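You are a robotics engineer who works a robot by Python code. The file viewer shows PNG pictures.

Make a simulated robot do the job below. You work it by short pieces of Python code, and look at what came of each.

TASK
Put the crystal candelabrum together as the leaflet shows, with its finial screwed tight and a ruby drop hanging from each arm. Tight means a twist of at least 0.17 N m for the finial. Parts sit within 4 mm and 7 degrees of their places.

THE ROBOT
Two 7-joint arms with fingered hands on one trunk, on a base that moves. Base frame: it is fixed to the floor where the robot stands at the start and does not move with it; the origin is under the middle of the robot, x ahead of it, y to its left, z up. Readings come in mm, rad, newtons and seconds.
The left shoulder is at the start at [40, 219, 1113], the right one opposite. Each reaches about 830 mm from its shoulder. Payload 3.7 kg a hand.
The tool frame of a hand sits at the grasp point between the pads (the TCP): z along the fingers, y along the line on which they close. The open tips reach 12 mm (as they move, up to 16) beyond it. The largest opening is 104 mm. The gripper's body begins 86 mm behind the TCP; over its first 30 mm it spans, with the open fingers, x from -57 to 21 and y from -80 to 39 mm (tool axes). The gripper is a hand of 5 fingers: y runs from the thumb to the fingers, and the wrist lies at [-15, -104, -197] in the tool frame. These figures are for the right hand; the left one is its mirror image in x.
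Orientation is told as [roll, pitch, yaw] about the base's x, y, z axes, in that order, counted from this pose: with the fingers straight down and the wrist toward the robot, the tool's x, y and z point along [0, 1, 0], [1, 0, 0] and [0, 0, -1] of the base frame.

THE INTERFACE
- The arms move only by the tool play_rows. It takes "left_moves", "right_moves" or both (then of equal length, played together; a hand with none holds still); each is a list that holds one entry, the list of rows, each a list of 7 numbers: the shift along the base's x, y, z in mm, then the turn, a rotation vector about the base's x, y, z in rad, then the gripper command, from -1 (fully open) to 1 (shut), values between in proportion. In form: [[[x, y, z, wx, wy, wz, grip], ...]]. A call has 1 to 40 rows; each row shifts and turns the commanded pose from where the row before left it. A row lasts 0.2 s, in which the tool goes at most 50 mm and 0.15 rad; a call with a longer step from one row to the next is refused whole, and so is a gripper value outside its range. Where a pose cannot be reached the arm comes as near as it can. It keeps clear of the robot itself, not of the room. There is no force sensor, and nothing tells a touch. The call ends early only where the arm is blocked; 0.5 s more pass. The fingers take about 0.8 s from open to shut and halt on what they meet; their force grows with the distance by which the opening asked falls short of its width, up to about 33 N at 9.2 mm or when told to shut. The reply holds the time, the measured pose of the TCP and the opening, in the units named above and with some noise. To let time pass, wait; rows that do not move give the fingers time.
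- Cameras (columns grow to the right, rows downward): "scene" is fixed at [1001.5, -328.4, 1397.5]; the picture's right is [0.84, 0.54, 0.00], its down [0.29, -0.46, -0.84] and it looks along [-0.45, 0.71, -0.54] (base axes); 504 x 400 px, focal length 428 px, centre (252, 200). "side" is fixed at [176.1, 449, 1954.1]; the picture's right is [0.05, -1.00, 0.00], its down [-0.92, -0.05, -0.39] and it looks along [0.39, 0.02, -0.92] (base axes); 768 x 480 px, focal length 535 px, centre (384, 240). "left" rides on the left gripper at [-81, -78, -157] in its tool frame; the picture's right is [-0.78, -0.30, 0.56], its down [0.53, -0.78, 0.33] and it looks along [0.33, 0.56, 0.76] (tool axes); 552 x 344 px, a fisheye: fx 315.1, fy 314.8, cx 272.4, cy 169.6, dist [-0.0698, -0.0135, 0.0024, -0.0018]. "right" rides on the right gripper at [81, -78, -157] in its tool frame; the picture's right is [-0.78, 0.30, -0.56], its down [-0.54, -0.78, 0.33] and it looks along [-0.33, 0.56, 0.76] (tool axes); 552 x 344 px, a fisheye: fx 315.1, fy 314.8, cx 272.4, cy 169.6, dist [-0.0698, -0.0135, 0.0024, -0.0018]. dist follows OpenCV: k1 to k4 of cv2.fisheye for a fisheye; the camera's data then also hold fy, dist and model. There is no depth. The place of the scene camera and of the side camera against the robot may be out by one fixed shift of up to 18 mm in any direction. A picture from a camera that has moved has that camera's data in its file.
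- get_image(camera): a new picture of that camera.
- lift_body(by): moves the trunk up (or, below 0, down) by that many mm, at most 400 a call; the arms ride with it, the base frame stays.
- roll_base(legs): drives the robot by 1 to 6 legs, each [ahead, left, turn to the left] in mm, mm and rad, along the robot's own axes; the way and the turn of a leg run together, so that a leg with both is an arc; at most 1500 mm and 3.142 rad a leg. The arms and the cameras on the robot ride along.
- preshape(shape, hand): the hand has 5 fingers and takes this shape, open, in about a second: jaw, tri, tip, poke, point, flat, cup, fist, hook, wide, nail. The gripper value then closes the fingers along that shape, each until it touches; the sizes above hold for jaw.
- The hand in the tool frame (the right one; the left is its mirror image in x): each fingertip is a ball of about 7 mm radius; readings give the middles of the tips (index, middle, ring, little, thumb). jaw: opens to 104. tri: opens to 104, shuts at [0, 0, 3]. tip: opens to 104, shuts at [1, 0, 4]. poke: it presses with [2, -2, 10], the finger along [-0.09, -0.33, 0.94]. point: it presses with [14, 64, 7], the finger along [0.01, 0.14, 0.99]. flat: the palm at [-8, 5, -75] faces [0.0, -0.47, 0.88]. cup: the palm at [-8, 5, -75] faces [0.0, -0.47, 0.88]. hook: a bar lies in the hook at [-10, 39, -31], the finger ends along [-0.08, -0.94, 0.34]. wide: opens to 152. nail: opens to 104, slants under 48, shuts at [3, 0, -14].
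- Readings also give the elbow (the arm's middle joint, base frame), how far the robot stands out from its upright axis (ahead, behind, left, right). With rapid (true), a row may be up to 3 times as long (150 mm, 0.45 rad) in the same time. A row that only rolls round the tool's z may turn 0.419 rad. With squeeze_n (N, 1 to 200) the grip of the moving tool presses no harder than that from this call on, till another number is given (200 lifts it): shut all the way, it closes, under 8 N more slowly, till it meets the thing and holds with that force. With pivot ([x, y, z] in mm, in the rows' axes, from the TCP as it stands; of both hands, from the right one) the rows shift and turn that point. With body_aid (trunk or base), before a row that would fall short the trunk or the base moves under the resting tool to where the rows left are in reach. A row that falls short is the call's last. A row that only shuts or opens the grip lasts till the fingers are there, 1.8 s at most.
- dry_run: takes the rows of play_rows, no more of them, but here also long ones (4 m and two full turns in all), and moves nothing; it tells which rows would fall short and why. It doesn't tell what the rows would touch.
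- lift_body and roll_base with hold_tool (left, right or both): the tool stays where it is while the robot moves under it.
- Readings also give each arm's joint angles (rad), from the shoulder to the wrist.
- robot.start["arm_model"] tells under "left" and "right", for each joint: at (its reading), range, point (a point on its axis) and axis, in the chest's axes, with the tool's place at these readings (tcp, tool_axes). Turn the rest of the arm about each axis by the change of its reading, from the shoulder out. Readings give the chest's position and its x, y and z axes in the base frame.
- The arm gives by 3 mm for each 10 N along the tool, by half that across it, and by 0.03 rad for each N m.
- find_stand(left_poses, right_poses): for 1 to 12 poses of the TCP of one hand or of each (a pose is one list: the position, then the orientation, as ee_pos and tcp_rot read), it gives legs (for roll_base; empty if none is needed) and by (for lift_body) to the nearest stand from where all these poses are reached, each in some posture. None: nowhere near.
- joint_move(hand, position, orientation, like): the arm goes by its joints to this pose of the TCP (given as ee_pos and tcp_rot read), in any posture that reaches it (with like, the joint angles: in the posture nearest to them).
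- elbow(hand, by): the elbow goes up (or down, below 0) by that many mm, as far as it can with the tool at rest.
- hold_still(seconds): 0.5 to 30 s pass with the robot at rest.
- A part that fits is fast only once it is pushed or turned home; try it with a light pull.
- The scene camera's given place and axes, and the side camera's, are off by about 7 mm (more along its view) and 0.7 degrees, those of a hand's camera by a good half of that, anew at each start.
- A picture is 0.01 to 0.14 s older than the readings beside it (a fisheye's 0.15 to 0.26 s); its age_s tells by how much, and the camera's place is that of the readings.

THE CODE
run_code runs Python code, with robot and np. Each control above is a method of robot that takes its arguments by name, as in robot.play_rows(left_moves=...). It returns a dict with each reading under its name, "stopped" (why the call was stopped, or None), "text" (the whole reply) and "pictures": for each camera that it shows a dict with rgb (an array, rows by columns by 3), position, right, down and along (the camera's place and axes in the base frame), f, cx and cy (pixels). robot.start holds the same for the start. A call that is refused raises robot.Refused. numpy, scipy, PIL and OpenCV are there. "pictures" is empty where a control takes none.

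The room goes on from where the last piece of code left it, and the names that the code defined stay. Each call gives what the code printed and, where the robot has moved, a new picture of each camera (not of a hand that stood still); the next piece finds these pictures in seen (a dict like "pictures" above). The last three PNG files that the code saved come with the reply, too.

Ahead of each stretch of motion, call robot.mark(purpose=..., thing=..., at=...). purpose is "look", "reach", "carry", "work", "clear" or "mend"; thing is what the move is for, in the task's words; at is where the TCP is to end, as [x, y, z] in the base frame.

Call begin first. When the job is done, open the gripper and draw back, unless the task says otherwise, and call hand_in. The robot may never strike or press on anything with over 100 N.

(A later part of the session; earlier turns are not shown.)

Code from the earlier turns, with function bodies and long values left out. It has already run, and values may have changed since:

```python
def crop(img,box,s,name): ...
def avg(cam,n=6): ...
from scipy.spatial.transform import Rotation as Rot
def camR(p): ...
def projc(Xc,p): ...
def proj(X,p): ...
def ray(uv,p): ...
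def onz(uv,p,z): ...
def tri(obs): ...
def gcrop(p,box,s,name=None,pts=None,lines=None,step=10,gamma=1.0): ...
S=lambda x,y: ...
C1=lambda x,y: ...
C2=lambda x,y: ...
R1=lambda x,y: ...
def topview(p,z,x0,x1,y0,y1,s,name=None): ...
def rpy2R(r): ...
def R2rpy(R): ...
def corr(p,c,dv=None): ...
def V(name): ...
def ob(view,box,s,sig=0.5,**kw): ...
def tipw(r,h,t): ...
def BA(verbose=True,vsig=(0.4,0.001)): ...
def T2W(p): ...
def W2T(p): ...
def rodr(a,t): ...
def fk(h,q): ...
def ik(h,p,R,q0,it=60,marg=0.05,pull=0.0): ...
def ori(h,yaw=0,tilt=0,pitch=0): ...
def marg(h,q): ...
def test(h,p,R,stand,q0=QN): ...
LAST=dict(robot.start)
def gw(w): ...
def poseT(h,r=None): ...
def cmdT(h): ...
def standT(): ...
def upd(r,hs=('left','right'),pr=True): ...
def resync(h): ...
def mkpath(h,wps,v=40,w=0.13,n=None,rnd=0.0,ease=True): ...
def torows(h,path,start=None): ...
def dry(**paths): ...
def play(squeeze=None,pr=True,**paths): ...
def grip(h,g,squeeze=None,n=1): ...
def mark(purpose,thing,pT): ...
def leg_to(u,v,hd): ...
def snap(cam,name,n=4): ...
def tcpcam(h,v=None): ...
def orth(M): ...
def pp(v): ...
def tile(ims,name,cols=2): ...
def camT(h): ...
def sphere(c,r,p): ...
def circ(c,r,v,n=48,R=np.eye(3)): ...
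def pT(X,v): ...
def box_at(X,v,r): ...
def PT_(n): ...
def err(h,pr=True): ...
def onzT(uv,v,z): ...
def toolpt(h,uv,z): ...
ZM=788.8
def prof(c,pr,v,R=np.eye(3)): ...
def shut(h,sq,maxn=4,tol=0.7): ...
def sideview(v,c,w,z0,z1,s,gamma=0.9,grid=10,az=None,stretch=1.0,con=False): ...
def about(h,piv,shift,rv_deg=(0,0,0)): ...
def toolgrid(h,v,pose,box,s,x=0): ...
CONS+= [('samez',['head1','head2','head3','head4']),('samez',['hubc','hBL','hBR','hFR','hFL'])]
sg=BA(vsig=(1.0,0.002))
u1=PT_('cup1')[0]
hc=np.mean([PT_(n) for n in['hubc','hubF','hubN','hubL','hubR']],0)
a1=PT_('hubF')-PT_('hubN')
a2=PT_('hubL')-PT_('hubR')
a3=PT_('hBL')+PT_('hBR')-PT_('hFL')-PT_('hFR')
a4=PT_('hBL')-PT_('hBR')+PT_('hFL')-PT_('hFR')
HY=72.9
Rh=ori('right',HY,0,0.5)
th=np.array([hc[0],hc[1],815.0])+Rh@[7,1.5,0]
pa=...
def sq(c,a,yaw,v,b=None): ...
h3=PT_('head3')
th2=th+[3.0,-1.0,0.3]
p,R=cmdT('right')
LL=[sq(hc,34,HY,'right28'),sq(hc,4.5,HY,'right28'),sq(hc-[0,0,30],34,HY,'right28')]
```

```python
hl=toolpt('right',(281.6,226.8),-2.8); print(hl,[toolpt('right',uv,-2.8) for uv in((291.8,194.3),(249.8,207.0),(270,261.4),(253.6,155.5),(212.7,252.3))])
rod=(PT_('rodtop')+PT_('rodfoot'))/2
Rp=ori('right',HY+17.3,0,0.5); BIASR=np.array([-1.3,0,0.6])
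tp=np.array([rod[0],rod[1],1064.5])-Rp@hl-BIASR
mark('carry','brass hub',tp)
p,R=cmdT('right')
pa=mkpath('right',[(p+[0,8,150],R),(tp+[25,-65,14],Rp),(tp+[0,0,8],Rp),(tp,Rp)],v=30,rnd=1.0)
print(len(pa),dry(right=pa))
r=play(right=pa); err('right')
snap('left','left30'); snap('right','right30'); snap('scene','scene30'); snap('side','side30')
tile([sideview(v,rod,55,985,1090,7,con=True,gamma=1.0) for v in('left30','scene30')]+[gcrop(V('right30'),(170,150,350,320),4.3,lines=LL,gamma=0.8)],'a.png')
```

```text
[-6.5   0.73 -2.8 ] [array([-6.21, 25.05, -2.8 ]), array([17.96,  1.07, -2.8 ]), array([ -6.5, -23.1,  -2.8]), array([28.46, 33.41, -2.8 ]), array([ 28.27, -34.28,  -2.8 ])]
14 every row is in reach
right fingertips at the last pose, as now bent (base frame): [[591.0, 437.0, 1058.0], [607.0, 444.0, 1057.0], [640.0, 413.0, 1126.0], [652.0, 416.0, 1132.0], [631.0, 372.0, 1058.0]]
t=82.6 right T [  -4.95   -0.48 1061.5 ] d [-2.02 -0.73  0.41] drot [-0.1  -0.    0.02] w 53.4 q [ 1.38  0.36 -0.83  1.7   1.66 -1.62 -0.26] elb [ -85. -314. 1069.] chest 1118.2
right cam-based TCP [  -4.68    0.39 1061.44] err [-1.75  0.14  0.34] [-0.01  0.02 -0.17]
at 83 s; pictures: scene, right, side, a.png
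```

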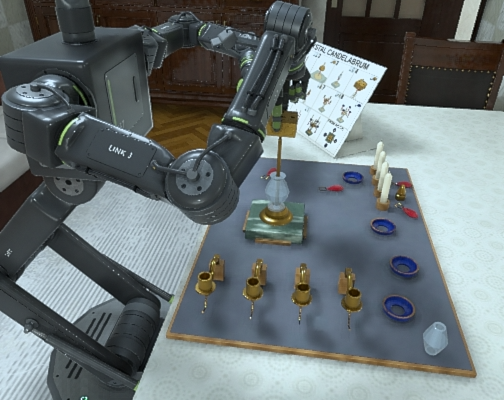

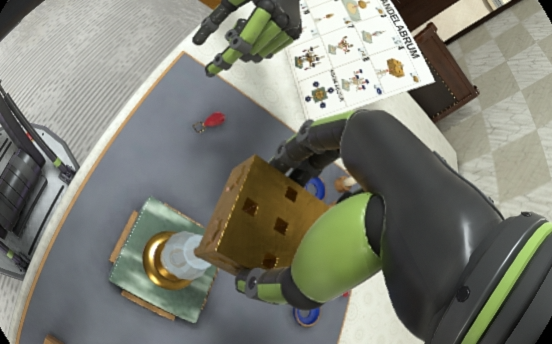

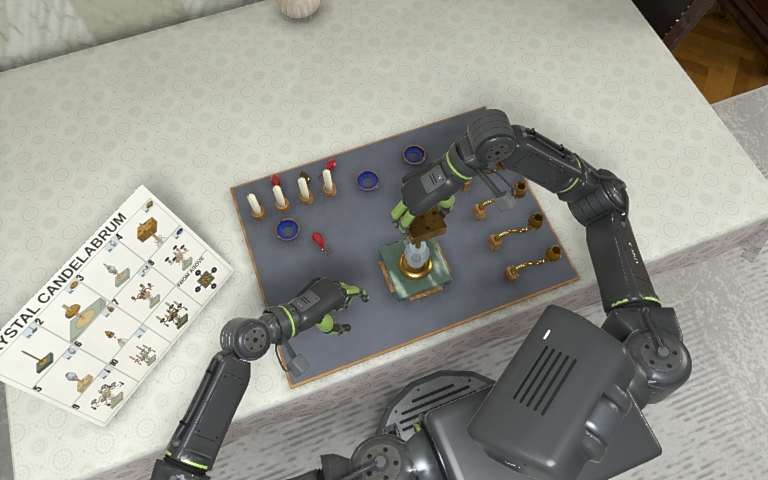

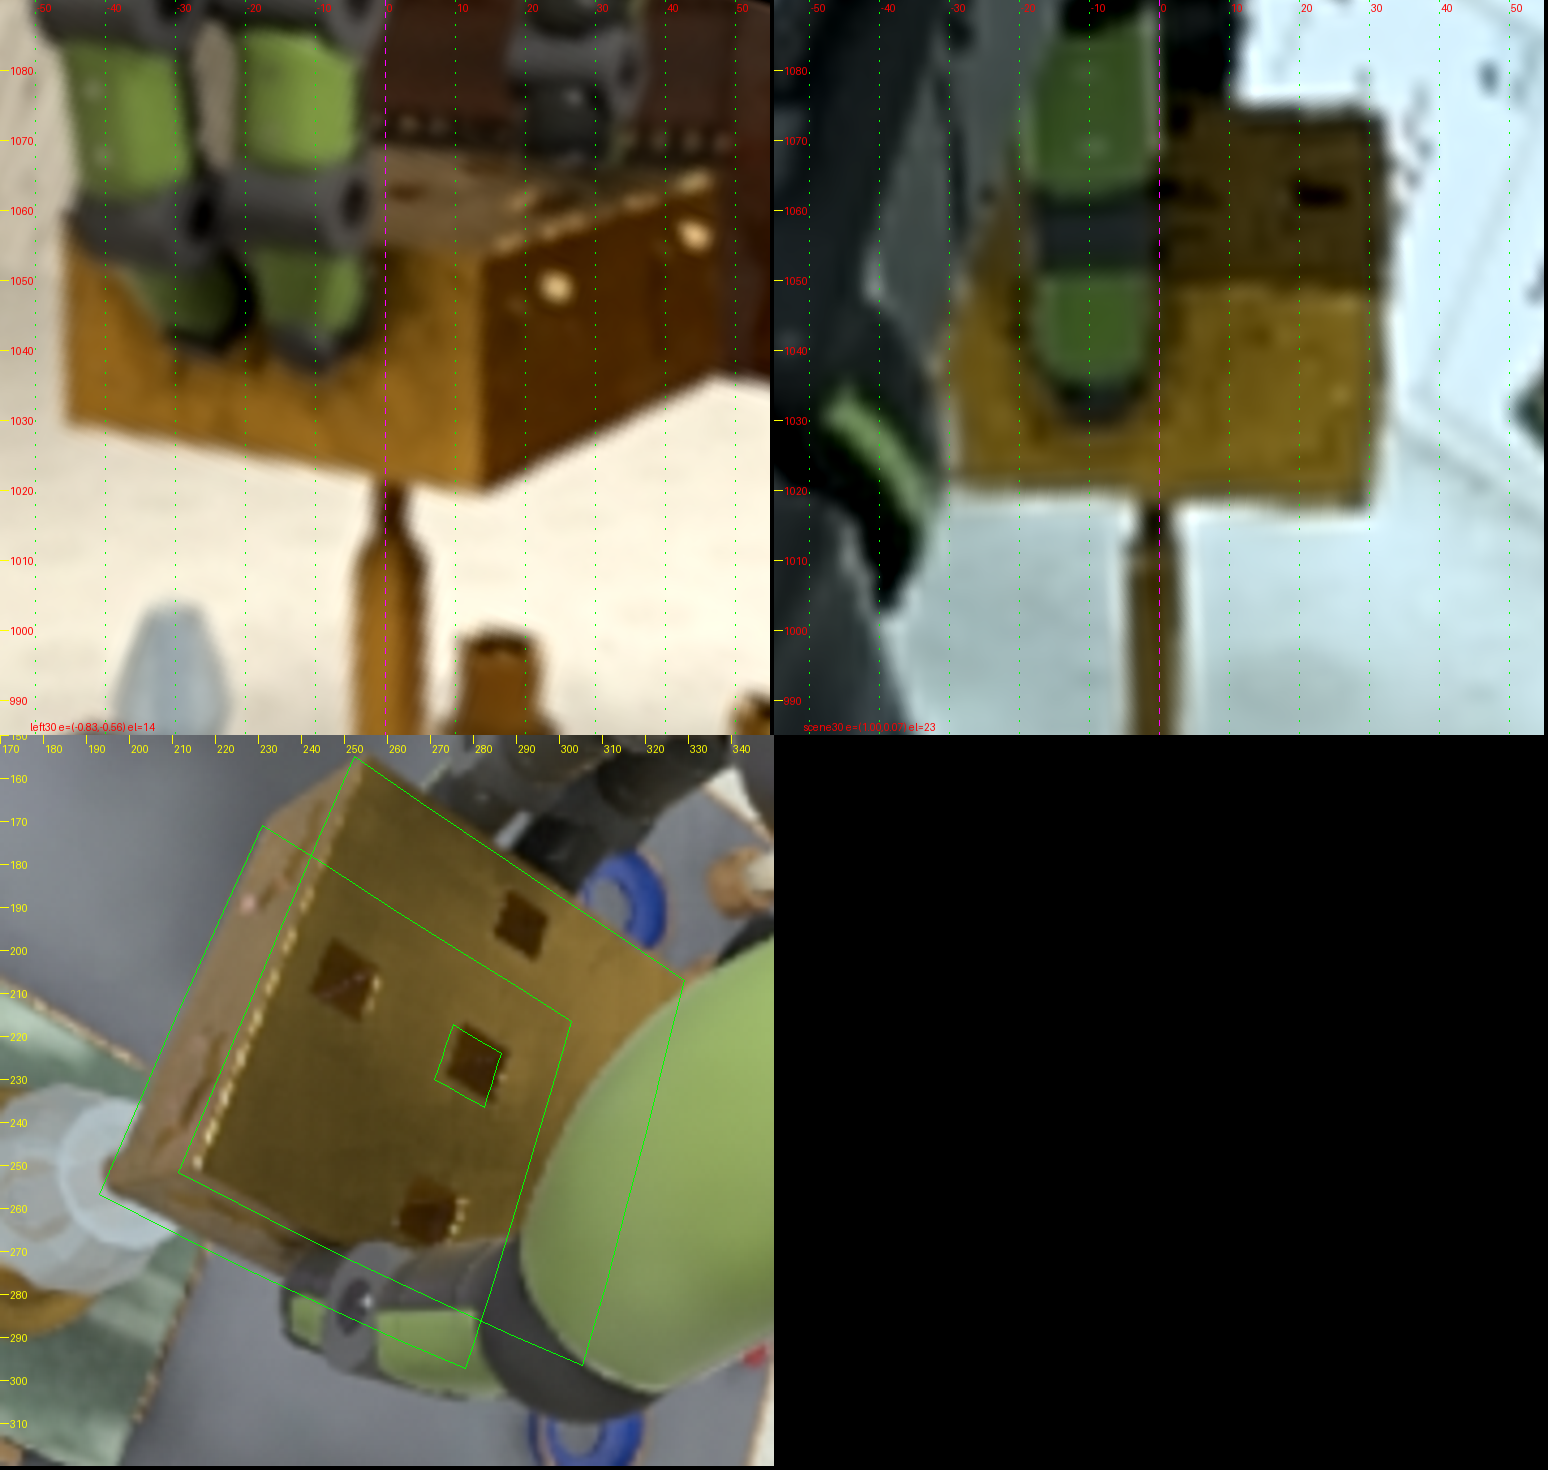

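```python
def hubmodel(c,yaw,v):
    c=np.array(c); Rz=Rot.from_euler('z',yaw,degrees=True).as_matrix()
    L=[sq(c,34,yaw,v),sq(c-[0,0,30],34,yaw,v),sq(c,4.5,yaw,v)]+[sq(c+Rz@d,4.5,yaw,v) for d in([24,0,0],[-24,0,0],[0,24,0],[0,-24,0])]
    return L+[pT([c+Rz@[a,b_,0],c+Rz@[a,b_,-30]],v) for a in(34,-34) for b_ in(34,-34)]
def rodmodel(v,z0=925): return [pT([[rod[0]+a,rod[1]+b_,z] for z in np.linspace(z0,1012,6)],v) for a in(4,-4) for b_ in(4,-4)]
hp=np.array([rod[0],rod[1],1064.3])
mb=[PT_(n) for n in('mFL','mFR','mBR','mBL','mFL')]; mbl=np.concatenate([np.linspace(mb[i],mb[i+1],8) for i in range(4)])
ims=[gcrop(V(v),box_at(hp-[0,0,25],v,rr),390/rr,lines=hubmodel(hp,0,v)+rodmodel(v),gamma=0.8) for v,rr in(('left30',55),('scene30',26),('side30',26))]
ims.append(gcrop(V('right30'),(95,145,335,344),3.25,lines=hubmodel(hp,0,'right30')+[pT(mbl,'right30'),circ([rod[0],rod[1],925.5],18,'right30'),circ([rod[0],rod[1],833.5],27,'right30')],gamma=0.8))
tile(ims,'a.png')
```

```text
at 83 s; pictures: a.png
```

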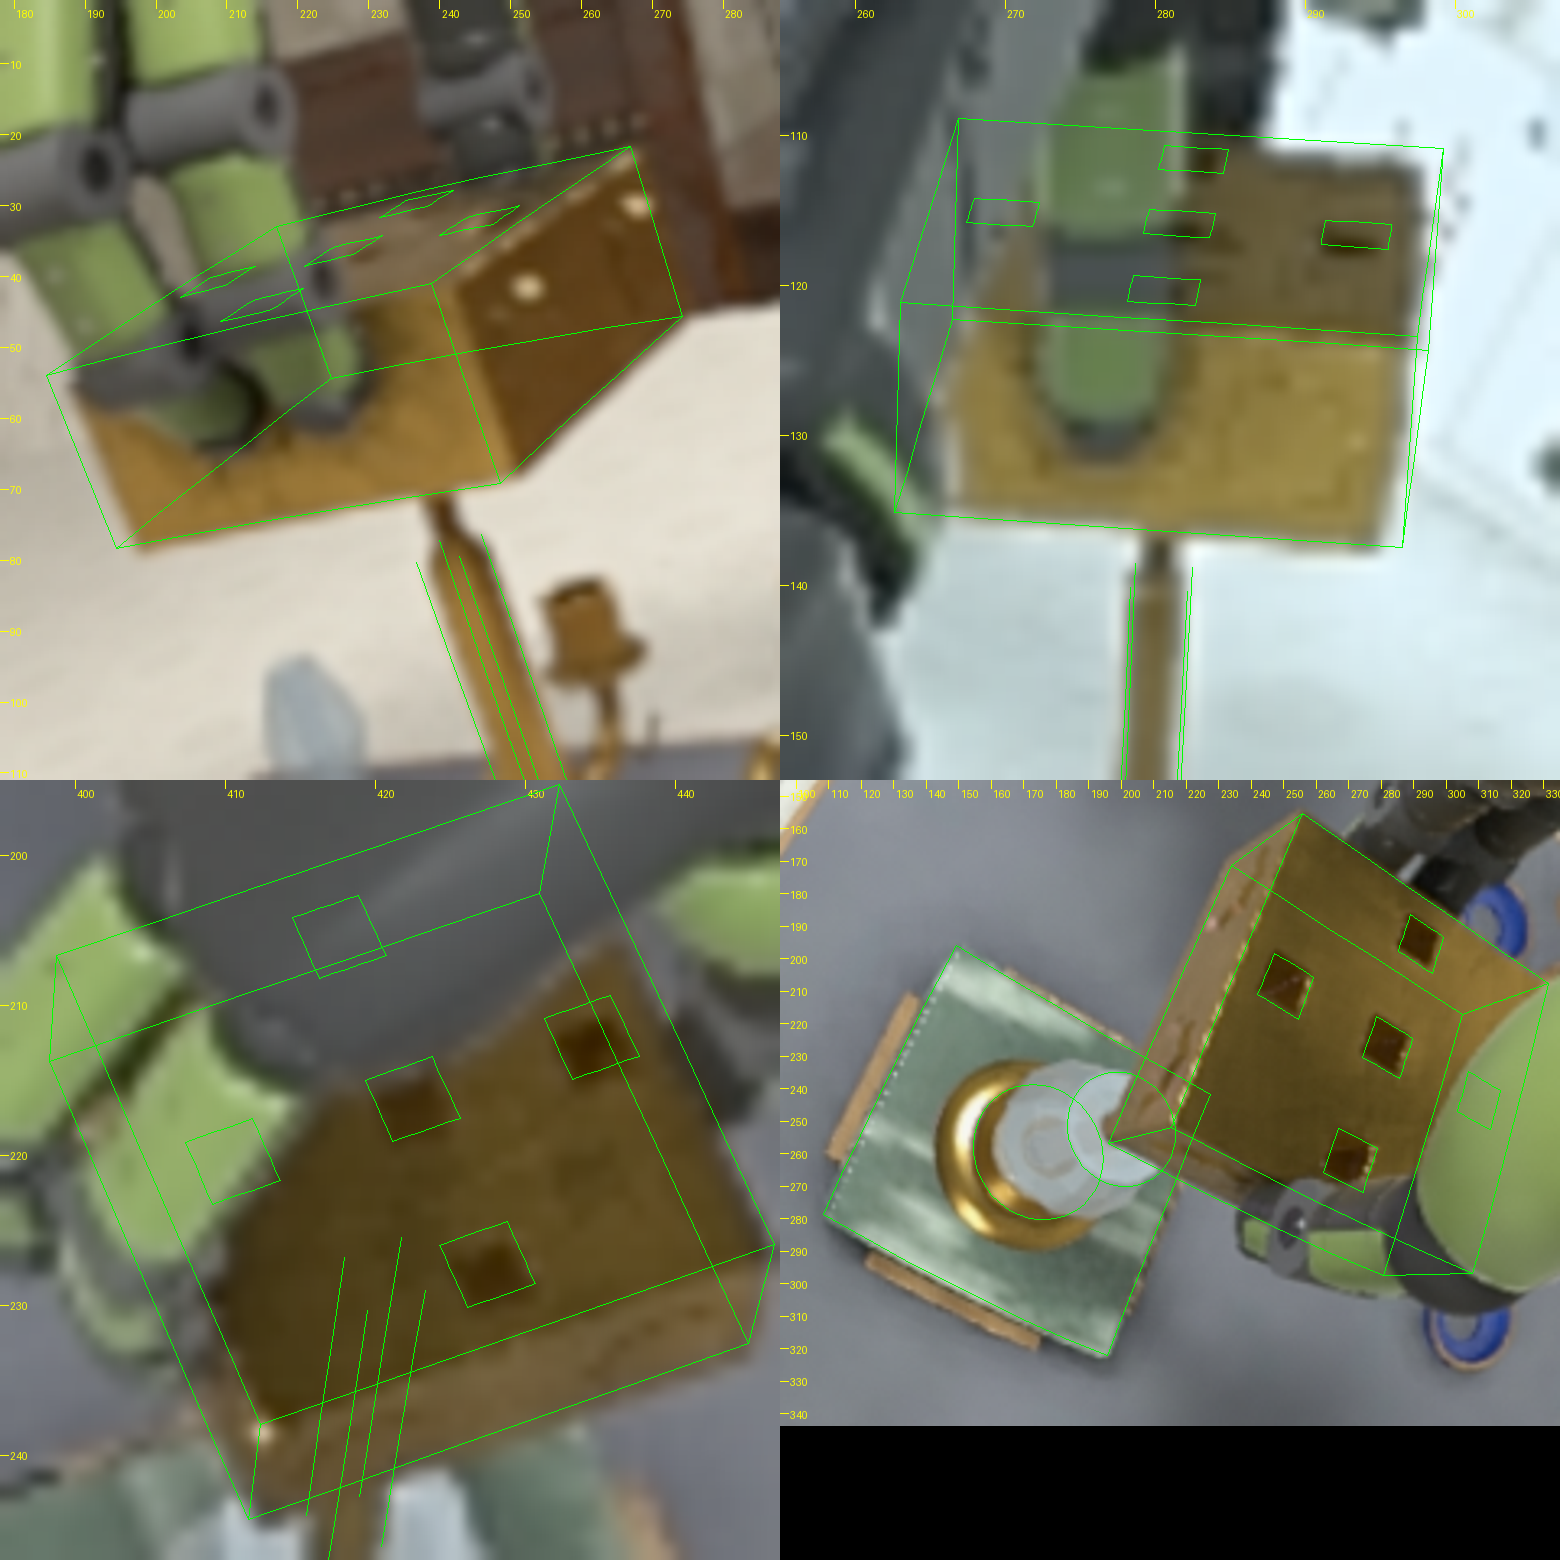

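```python
p,R=cmdT('right'); p=p+[0.5,0,0]
r=play(right=[(p+[0,0,-z],R,1) for z in(3,9,15,18,20,22,24,26,28,30)]); err('right')
snap('left','left31'); snap('right','right31'); snap('scene','scene31')
hp=np.array([rod[0],rod[1],1064.3-30-0.6])
ims=[gcrop(V(v),box_at(hp-[0,0,15],v,rr),390/rr,lines=hubmodel(hp,0,v)+rodmodel(v),gamma=0.8) for v,rr in(('left31',55),('scene31',26))]
ims.append(gcrop(V('right31'),(170,150,350,320),4.3,lines=hubmodel([rod[0],rod[1],1064.3],0,'right30'),gamma=0.8))
tile(ims,'a.png')
```

```text
t=85.0 right T [  -4.68    0.82 1031.2 ] d [-2.25  0.58  0.11] drot [-0.1  -0.06  0.02] w 53.3 q [ 1.32  0.39 -0.85  1.74  1.61 -1.58 -0.29] elb [ -93. -319. 1046.] chest 1118.2
right cam-based TCP [  -4.27    1.95 1030.76] err [-1.84  1.7  -0.34] [ 0.06 -0.14 -0.13]
at 85 s; pictures: scene, right, side, a.png
```

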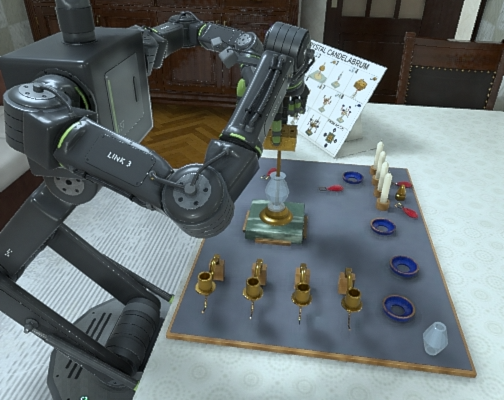

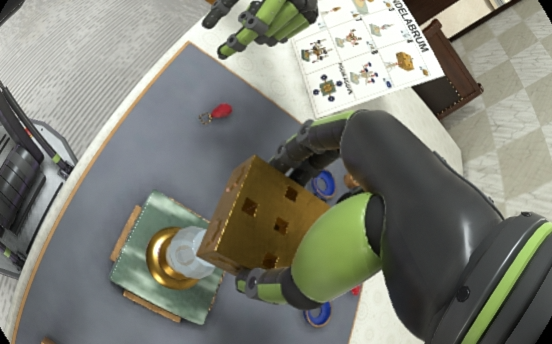

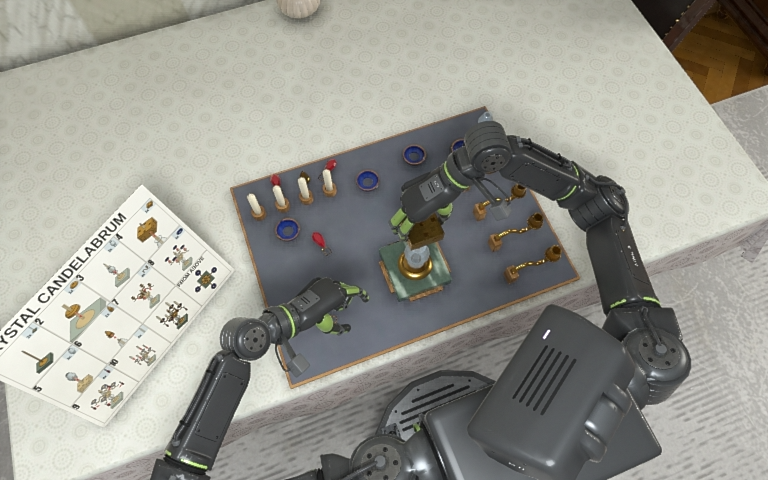

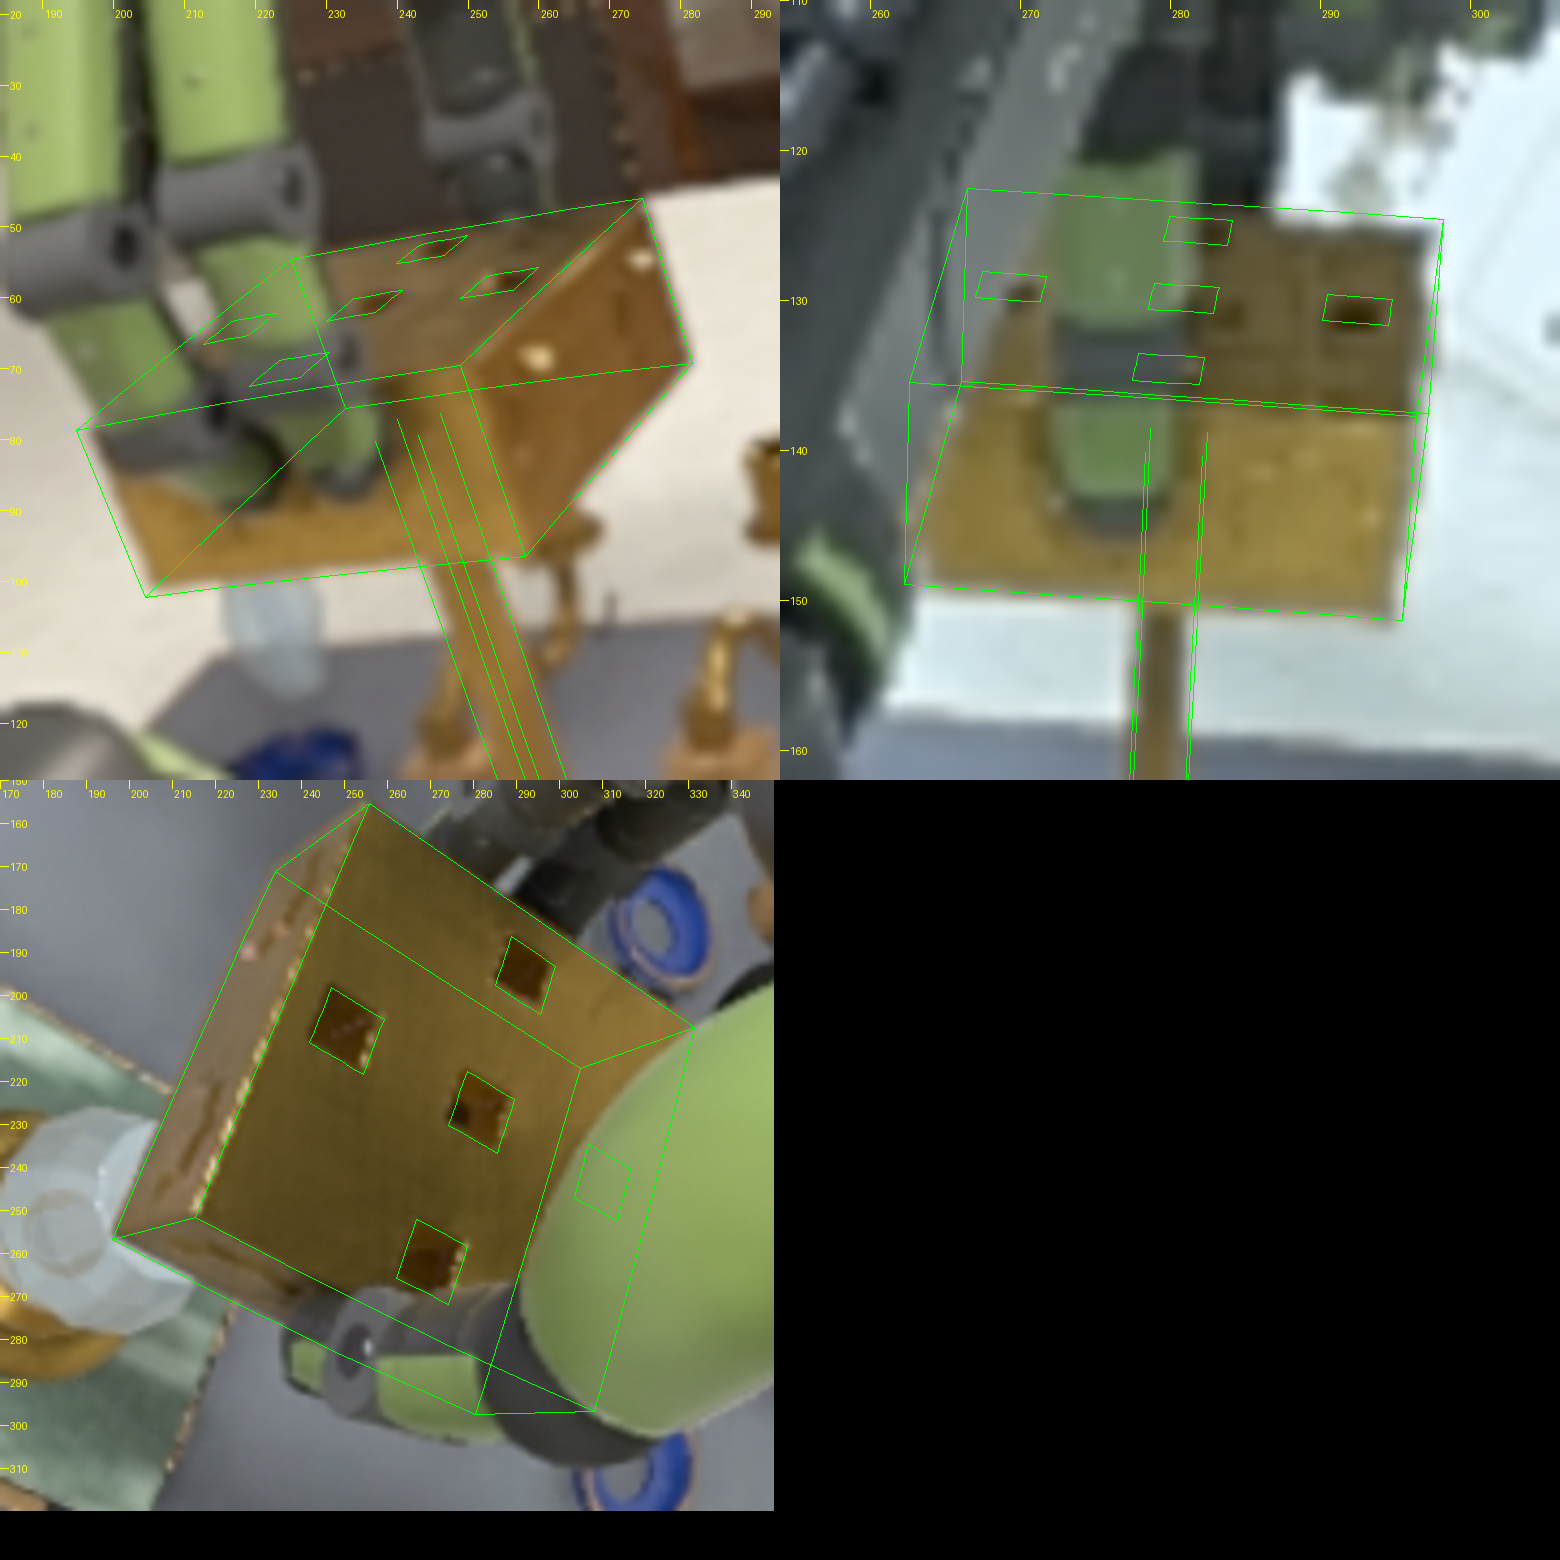

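```python
p,R=cmdT('right')
mark('carry','brass hub',p-[0,0,79])
pa=mkpath('right',[(p-[0,0,70],R)],v=14)+[(p-[0,0,z],R,1) for z in(74,77,79)]
r=play(right=pa); err('right')
snap('left','left32'); snap('right','right32'); snap('scene','scene32')
hp=np.array([rod[0],rod[1],955.4])
ims=[gcrop(V(v),box_at(hp+[0,0,10],v,rr),390/rr,lines=hubmodel(hp,0,v)+rodmodel(v),gamma=0.7) for v,rr in(('left32',75),('scene32',40))]
ims.append(gcrop(V('right32'),(170,150,350,320),4.3,lines=hubmodel([rod[0],rod[1],1064.3],0,'right30'),gamma=0.8))
tile(ims,'a.png')
```

```text
t=87.3 right T [ -3.37   0.33 952.9 ] d [-0.94  0.09  0.81] drot [ 0.02 -0.17 -0.21] w 53.3 q [ 1.15  0.43 -0.91  1.8   1.5  -1.48 -0.36] elb [-111. -338. 1003.] chest 1118.3
right cam-based TCP [ -5.35   0.44 953.5 ] err [-2.92  0.19  1.4 ] [ 0.08 -0.14 -0.1 ]
at 87 s; pictures: scene, right, side, a.png
```

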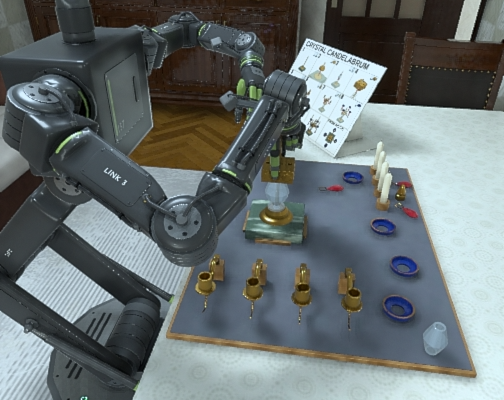

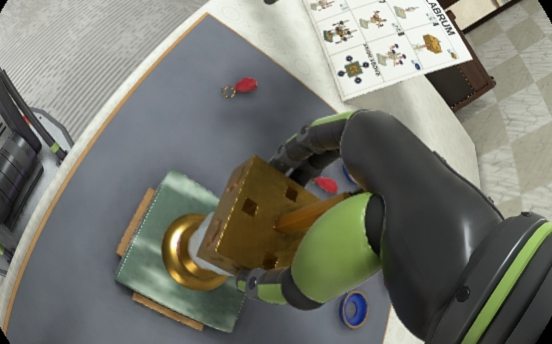

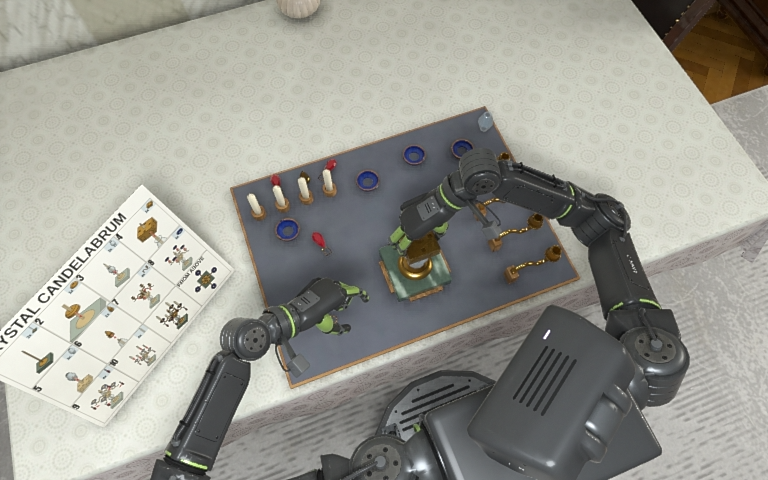

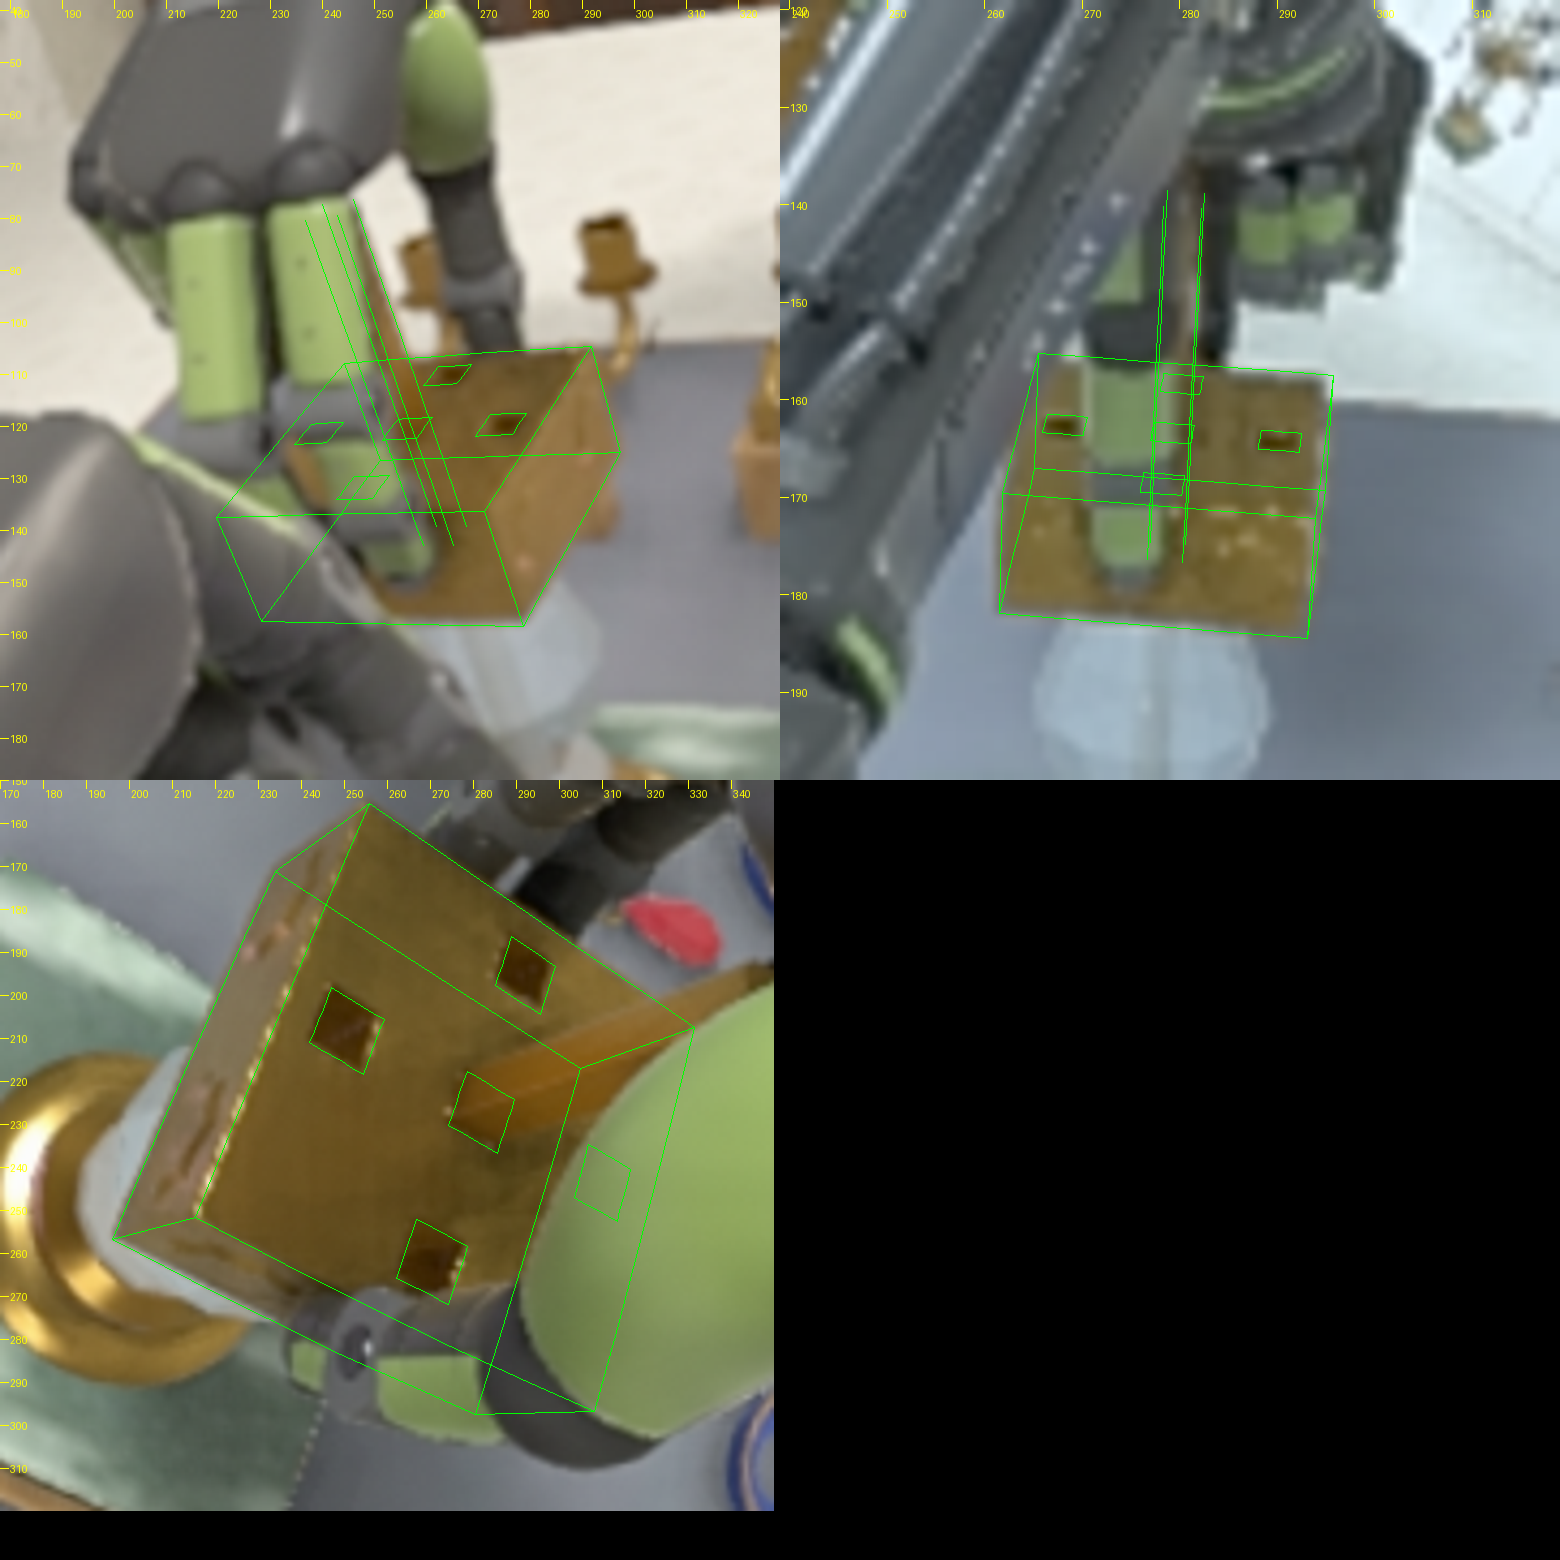

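```python
p,R=cmdT('right')
play(right=[(p-[0,0,2],R,1)]); p,R=cmdT('right')
mark('clear','brass hub',p+[0,0,100])
r=play(right=[(p,R,gw(80))],squeeze=20,pr=False)
cr=PT_('crtop'); Rc_=ori('right',-5,0,0); tcr=np.array([cr[0],cr[1],824.0])
mark('reach','small crystal',tcr+[0,0,50])
pa=mkpath('right',[(p+[0,0,100],R,gw(80)),(p+[60,-80,105],ori('right',70,0,0),gw(70)),(tcr+[-25,15,120],Rc_,gw(62)),(tcr+[0,0,50],Rc_,gw(62))],v=36,w=0.135,rnd=0.7)
print(len(pa),dry(right=pa))
```

```text
t=87.8 right T [ -3.23   0.38 952.6 ] d [-0.81  0.13  2.51] drot [ 0.07 -0.23 -0.15] w 53.3 q [ 1.15  0.43 -0.91  1.8   1.5  -1.48 -0.36] elb [-111. -338. 1003.] chest 1118.3
20 every row is in reach
right fingertips at the last pose, as now bent (base frame): [[1058.0, 270.0, 870.0], [1065.0, 254.0, 870.0], [1020.0, 220.0, 933.0], [1021.0, 209.0, 937.0], [972.0, 230.0, 872.0]]
at 89 s; pictures: scene, right, side
```

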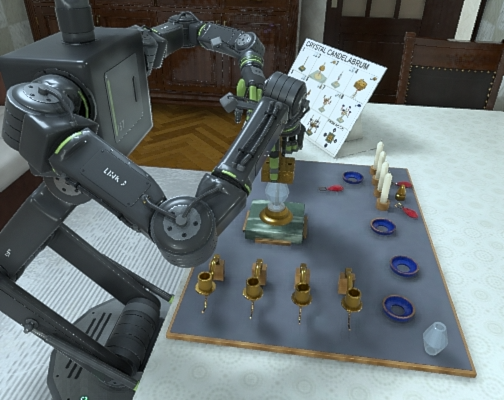

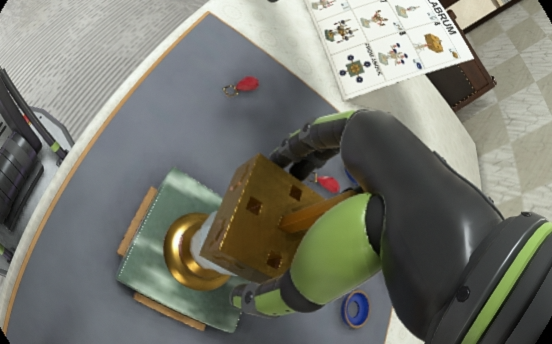

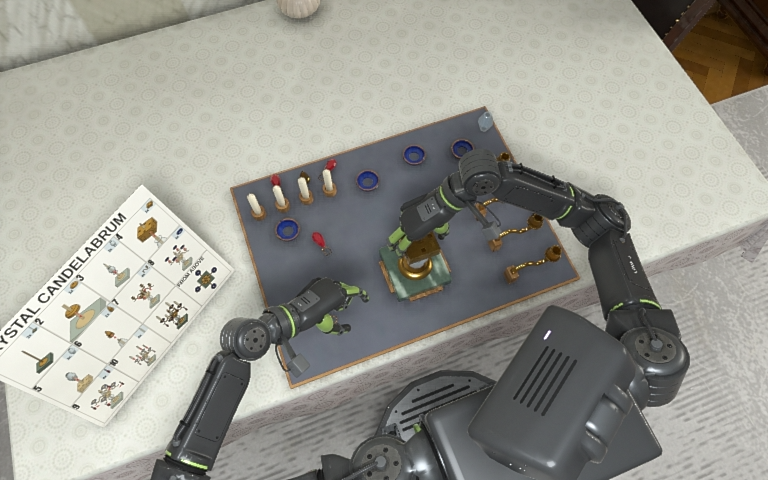

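```python
r=play(right=pa); err('right')
snap('left','left33'); snap('right','right33'); snap('scene','scene33'); snap('side','side33')
CRP=[(9,0),(20,29),(9.5,58),(6.5,58)]
ims=[gcrop(V(v),box_at(cr-[0,0,29],v,rr),390/rr,lines=prof([cr[0],cr[1],ZM],CRP,v),gamma=0.8) for v,rr in(('right33',50),('scene33',25))]
ims+=[sideview(v,rod,55,900,1040,5.5,con=True) for v in('left33','scene33')]
tile(ims,'a.png')
```

```text
t=93.6 right T [ 294.12 -312.94  873.5 ] d [-1.45  0.23 -0.5 ] drot [0.23 0.04 0.28] w 62.2 q [ 1.27  0.47 -0.9   0.73  0.84 -1.07  0.25] elb [-102. -347. 1037.] chest 1118.9
right cam-based TCP [ 294.3  -313.93  874.45] err [-1.27 -0.76  0.45] [ 0.25 -0.03  0.28]
at 94 s; pictures: scene, right, side, a.png
```

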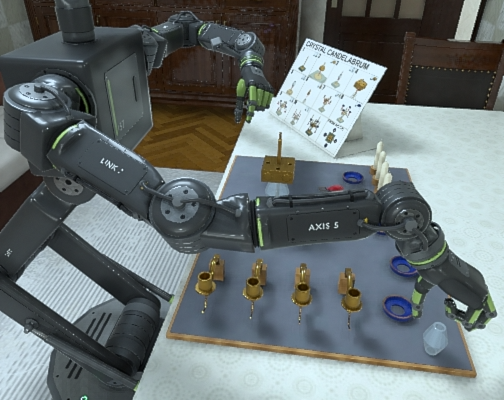

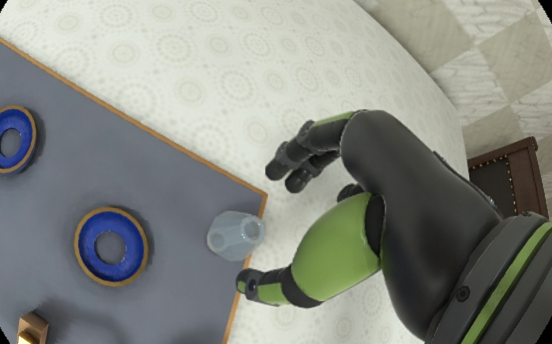

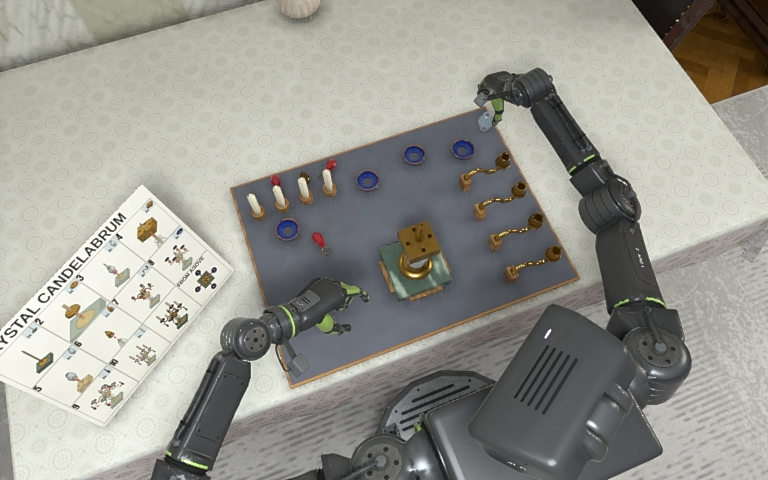

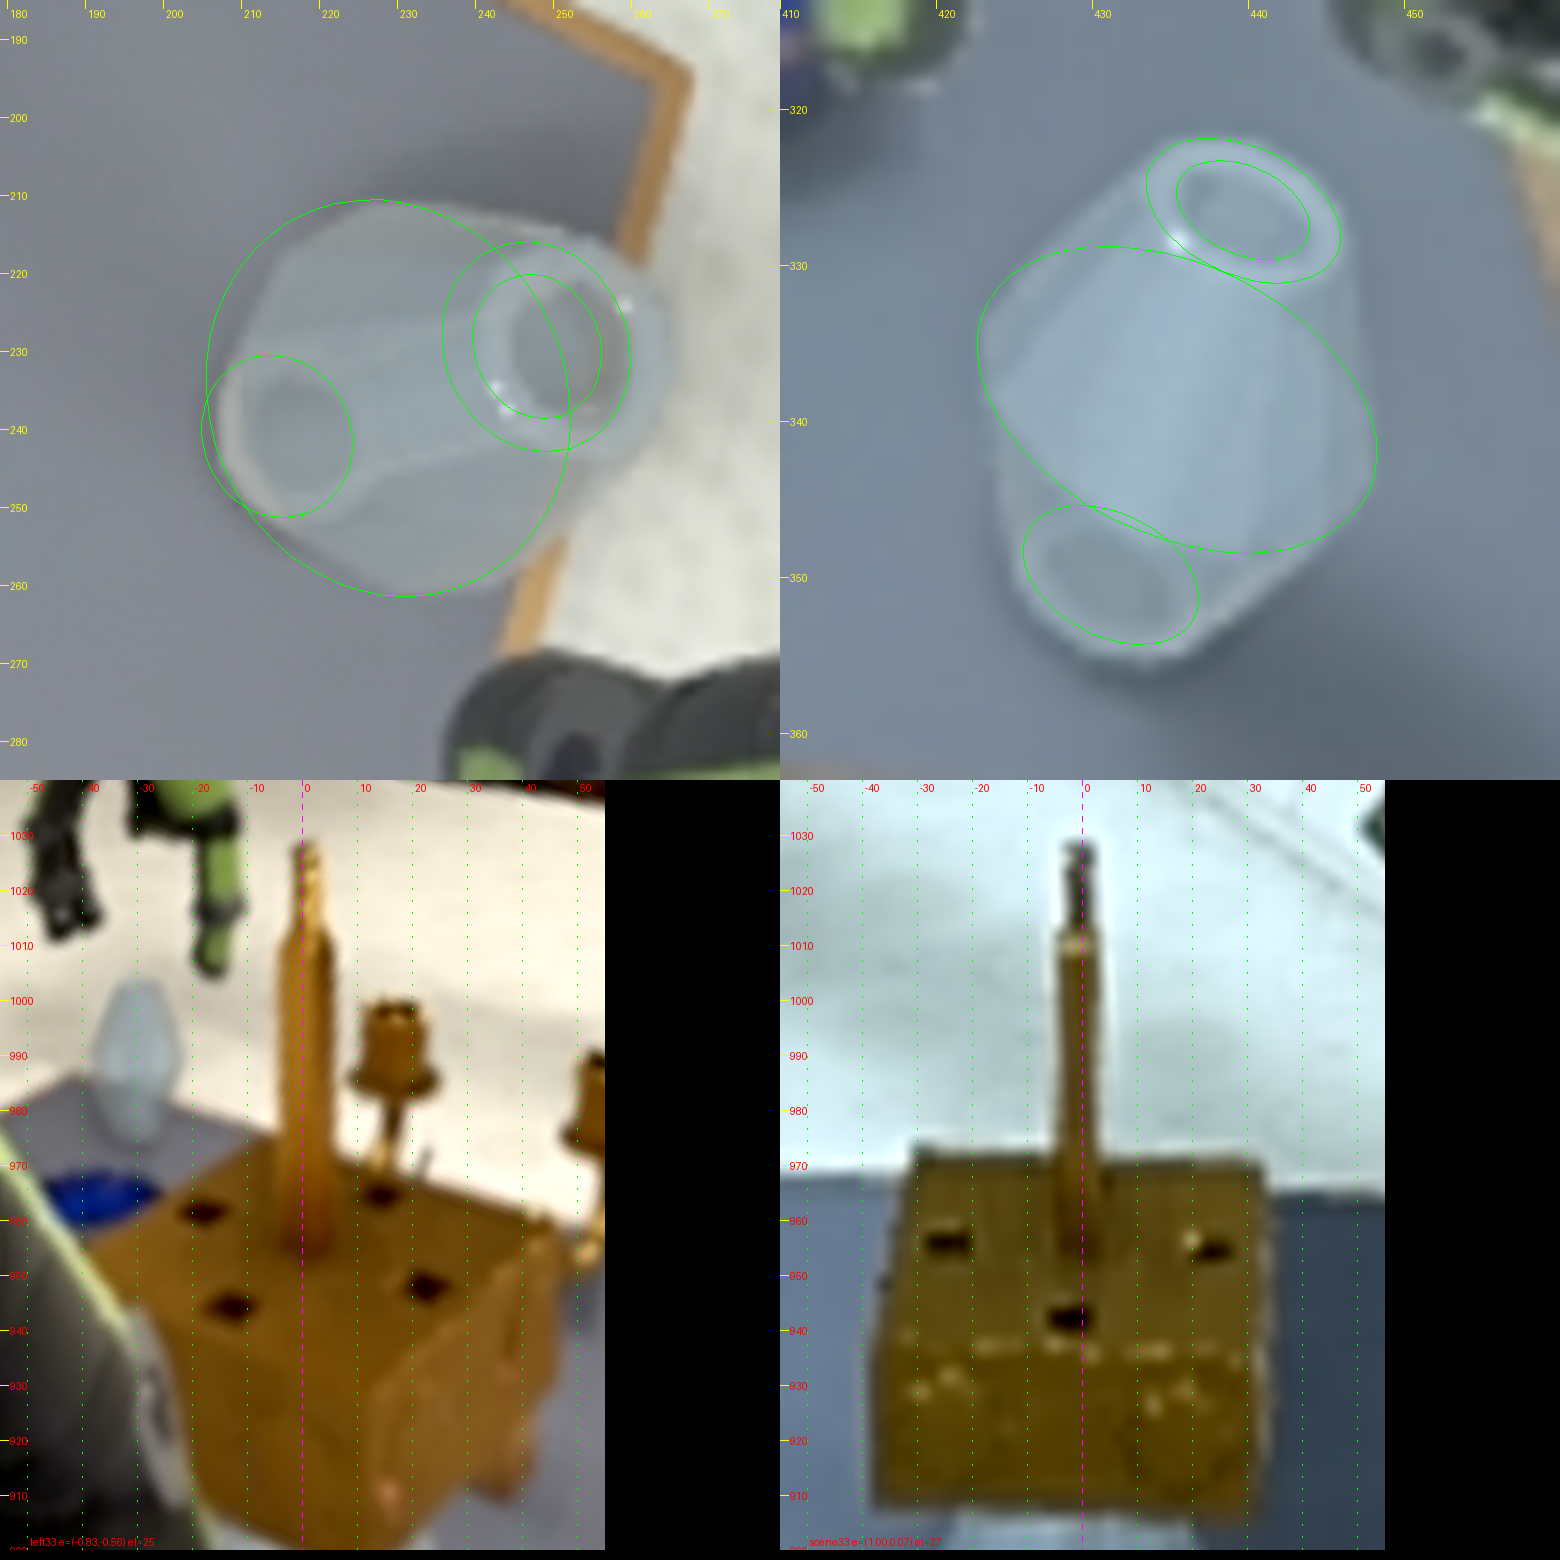

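```python
c1=onzT((252.3,229.7),'right33',847); c0=onzT((216.8,241.3),'right33',789); print(c1,c0,cr)
cr2=(c1+c0)/2*0.7+cr*0.3; tcr=np.array([cr2[0]+1.3,cr2[1]+0.3,823.0])
mark('reach','small crystal',tcr)
r=play(right=mkpath('right',[(tcr+[0,0,25],Rc_),(tcr,Rc_)],v=18,rnd=0.5),squeeze=20); err('right')
snap('right','right34',2)
shut('right',20)
snap('right','right35')
p,R=cmdT('right'); boff=np.array([cr2[0],cr2[1],ZM])-p
Rp=ori('right',45,0,0); D=Rp@R.T
ctp=toolpt('right',(0,0),0)
mark('carry','small crystal',(0,0,1070))
r=play(right=mkpath('right',[(p+[0,0,25],R)],v=12),squeeze=20)
snap('right','right36')
cc=[cr2[0],cr2[1],ZM]
ims=[gcrop(V(v),(220,170,340,290),4.4,lines=prof(cc,CRP,'right34'),gamma=0.8) for v in('right34','right35','right36')]
tile(ims,'a.png',3)
```

```text
[ 296.66 -316.29  847.  ] [ 296.02 -315.04  789.  ] [ 295.57 -313.17  847.16]
t=95.1 right T [ 294.22 -315.62  822.8 ] d [-3.2  -1.01 -0.2 ] drot [0.12 0.05 0.28] w 62.2 q [ 1.21  0.43 -0.89  0.63  0.84 -0.95  0.21] elb [-107. -333. 1020.] chest 1118.9
right cam-based TCP [ 294.92 -315.96  822.72] err [-2.49 -1.34 -0.28] [0.27 0.06 0.32]
widths [26.3, 25.9] [[9.3, 20.2, 4.7], [-10.0, 19.0, 3.5], [-25.1, -3.4, -65.2], [-36.8, -6.3, -69.7], [0.5, -24.3, 3.1]]
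t=98.1 right T [ 294.88 -315.38  822.5 ] d [-2.53 -0.76 -0.5 ] drot [0.12 0.05 0.28] w 25.9 q [ 1.21  0.42 -0.89  0.63  0.83 -0.95  0.21] elb [-104. -329. 1019.] chest 1118.9
t=99.4 right T [ 296.01 -314.35  848.  ] d [-1.4   0.26  0.  ] drot [0.12 0.05 0.28] w 26.2 q [ 1.25  0.45 -0.93  0.68  0.87 -1.    0.24] elb [-106. -343. 1032.] chest 1118.6
at 99 s; pictures: scene, right, side, a.png
```

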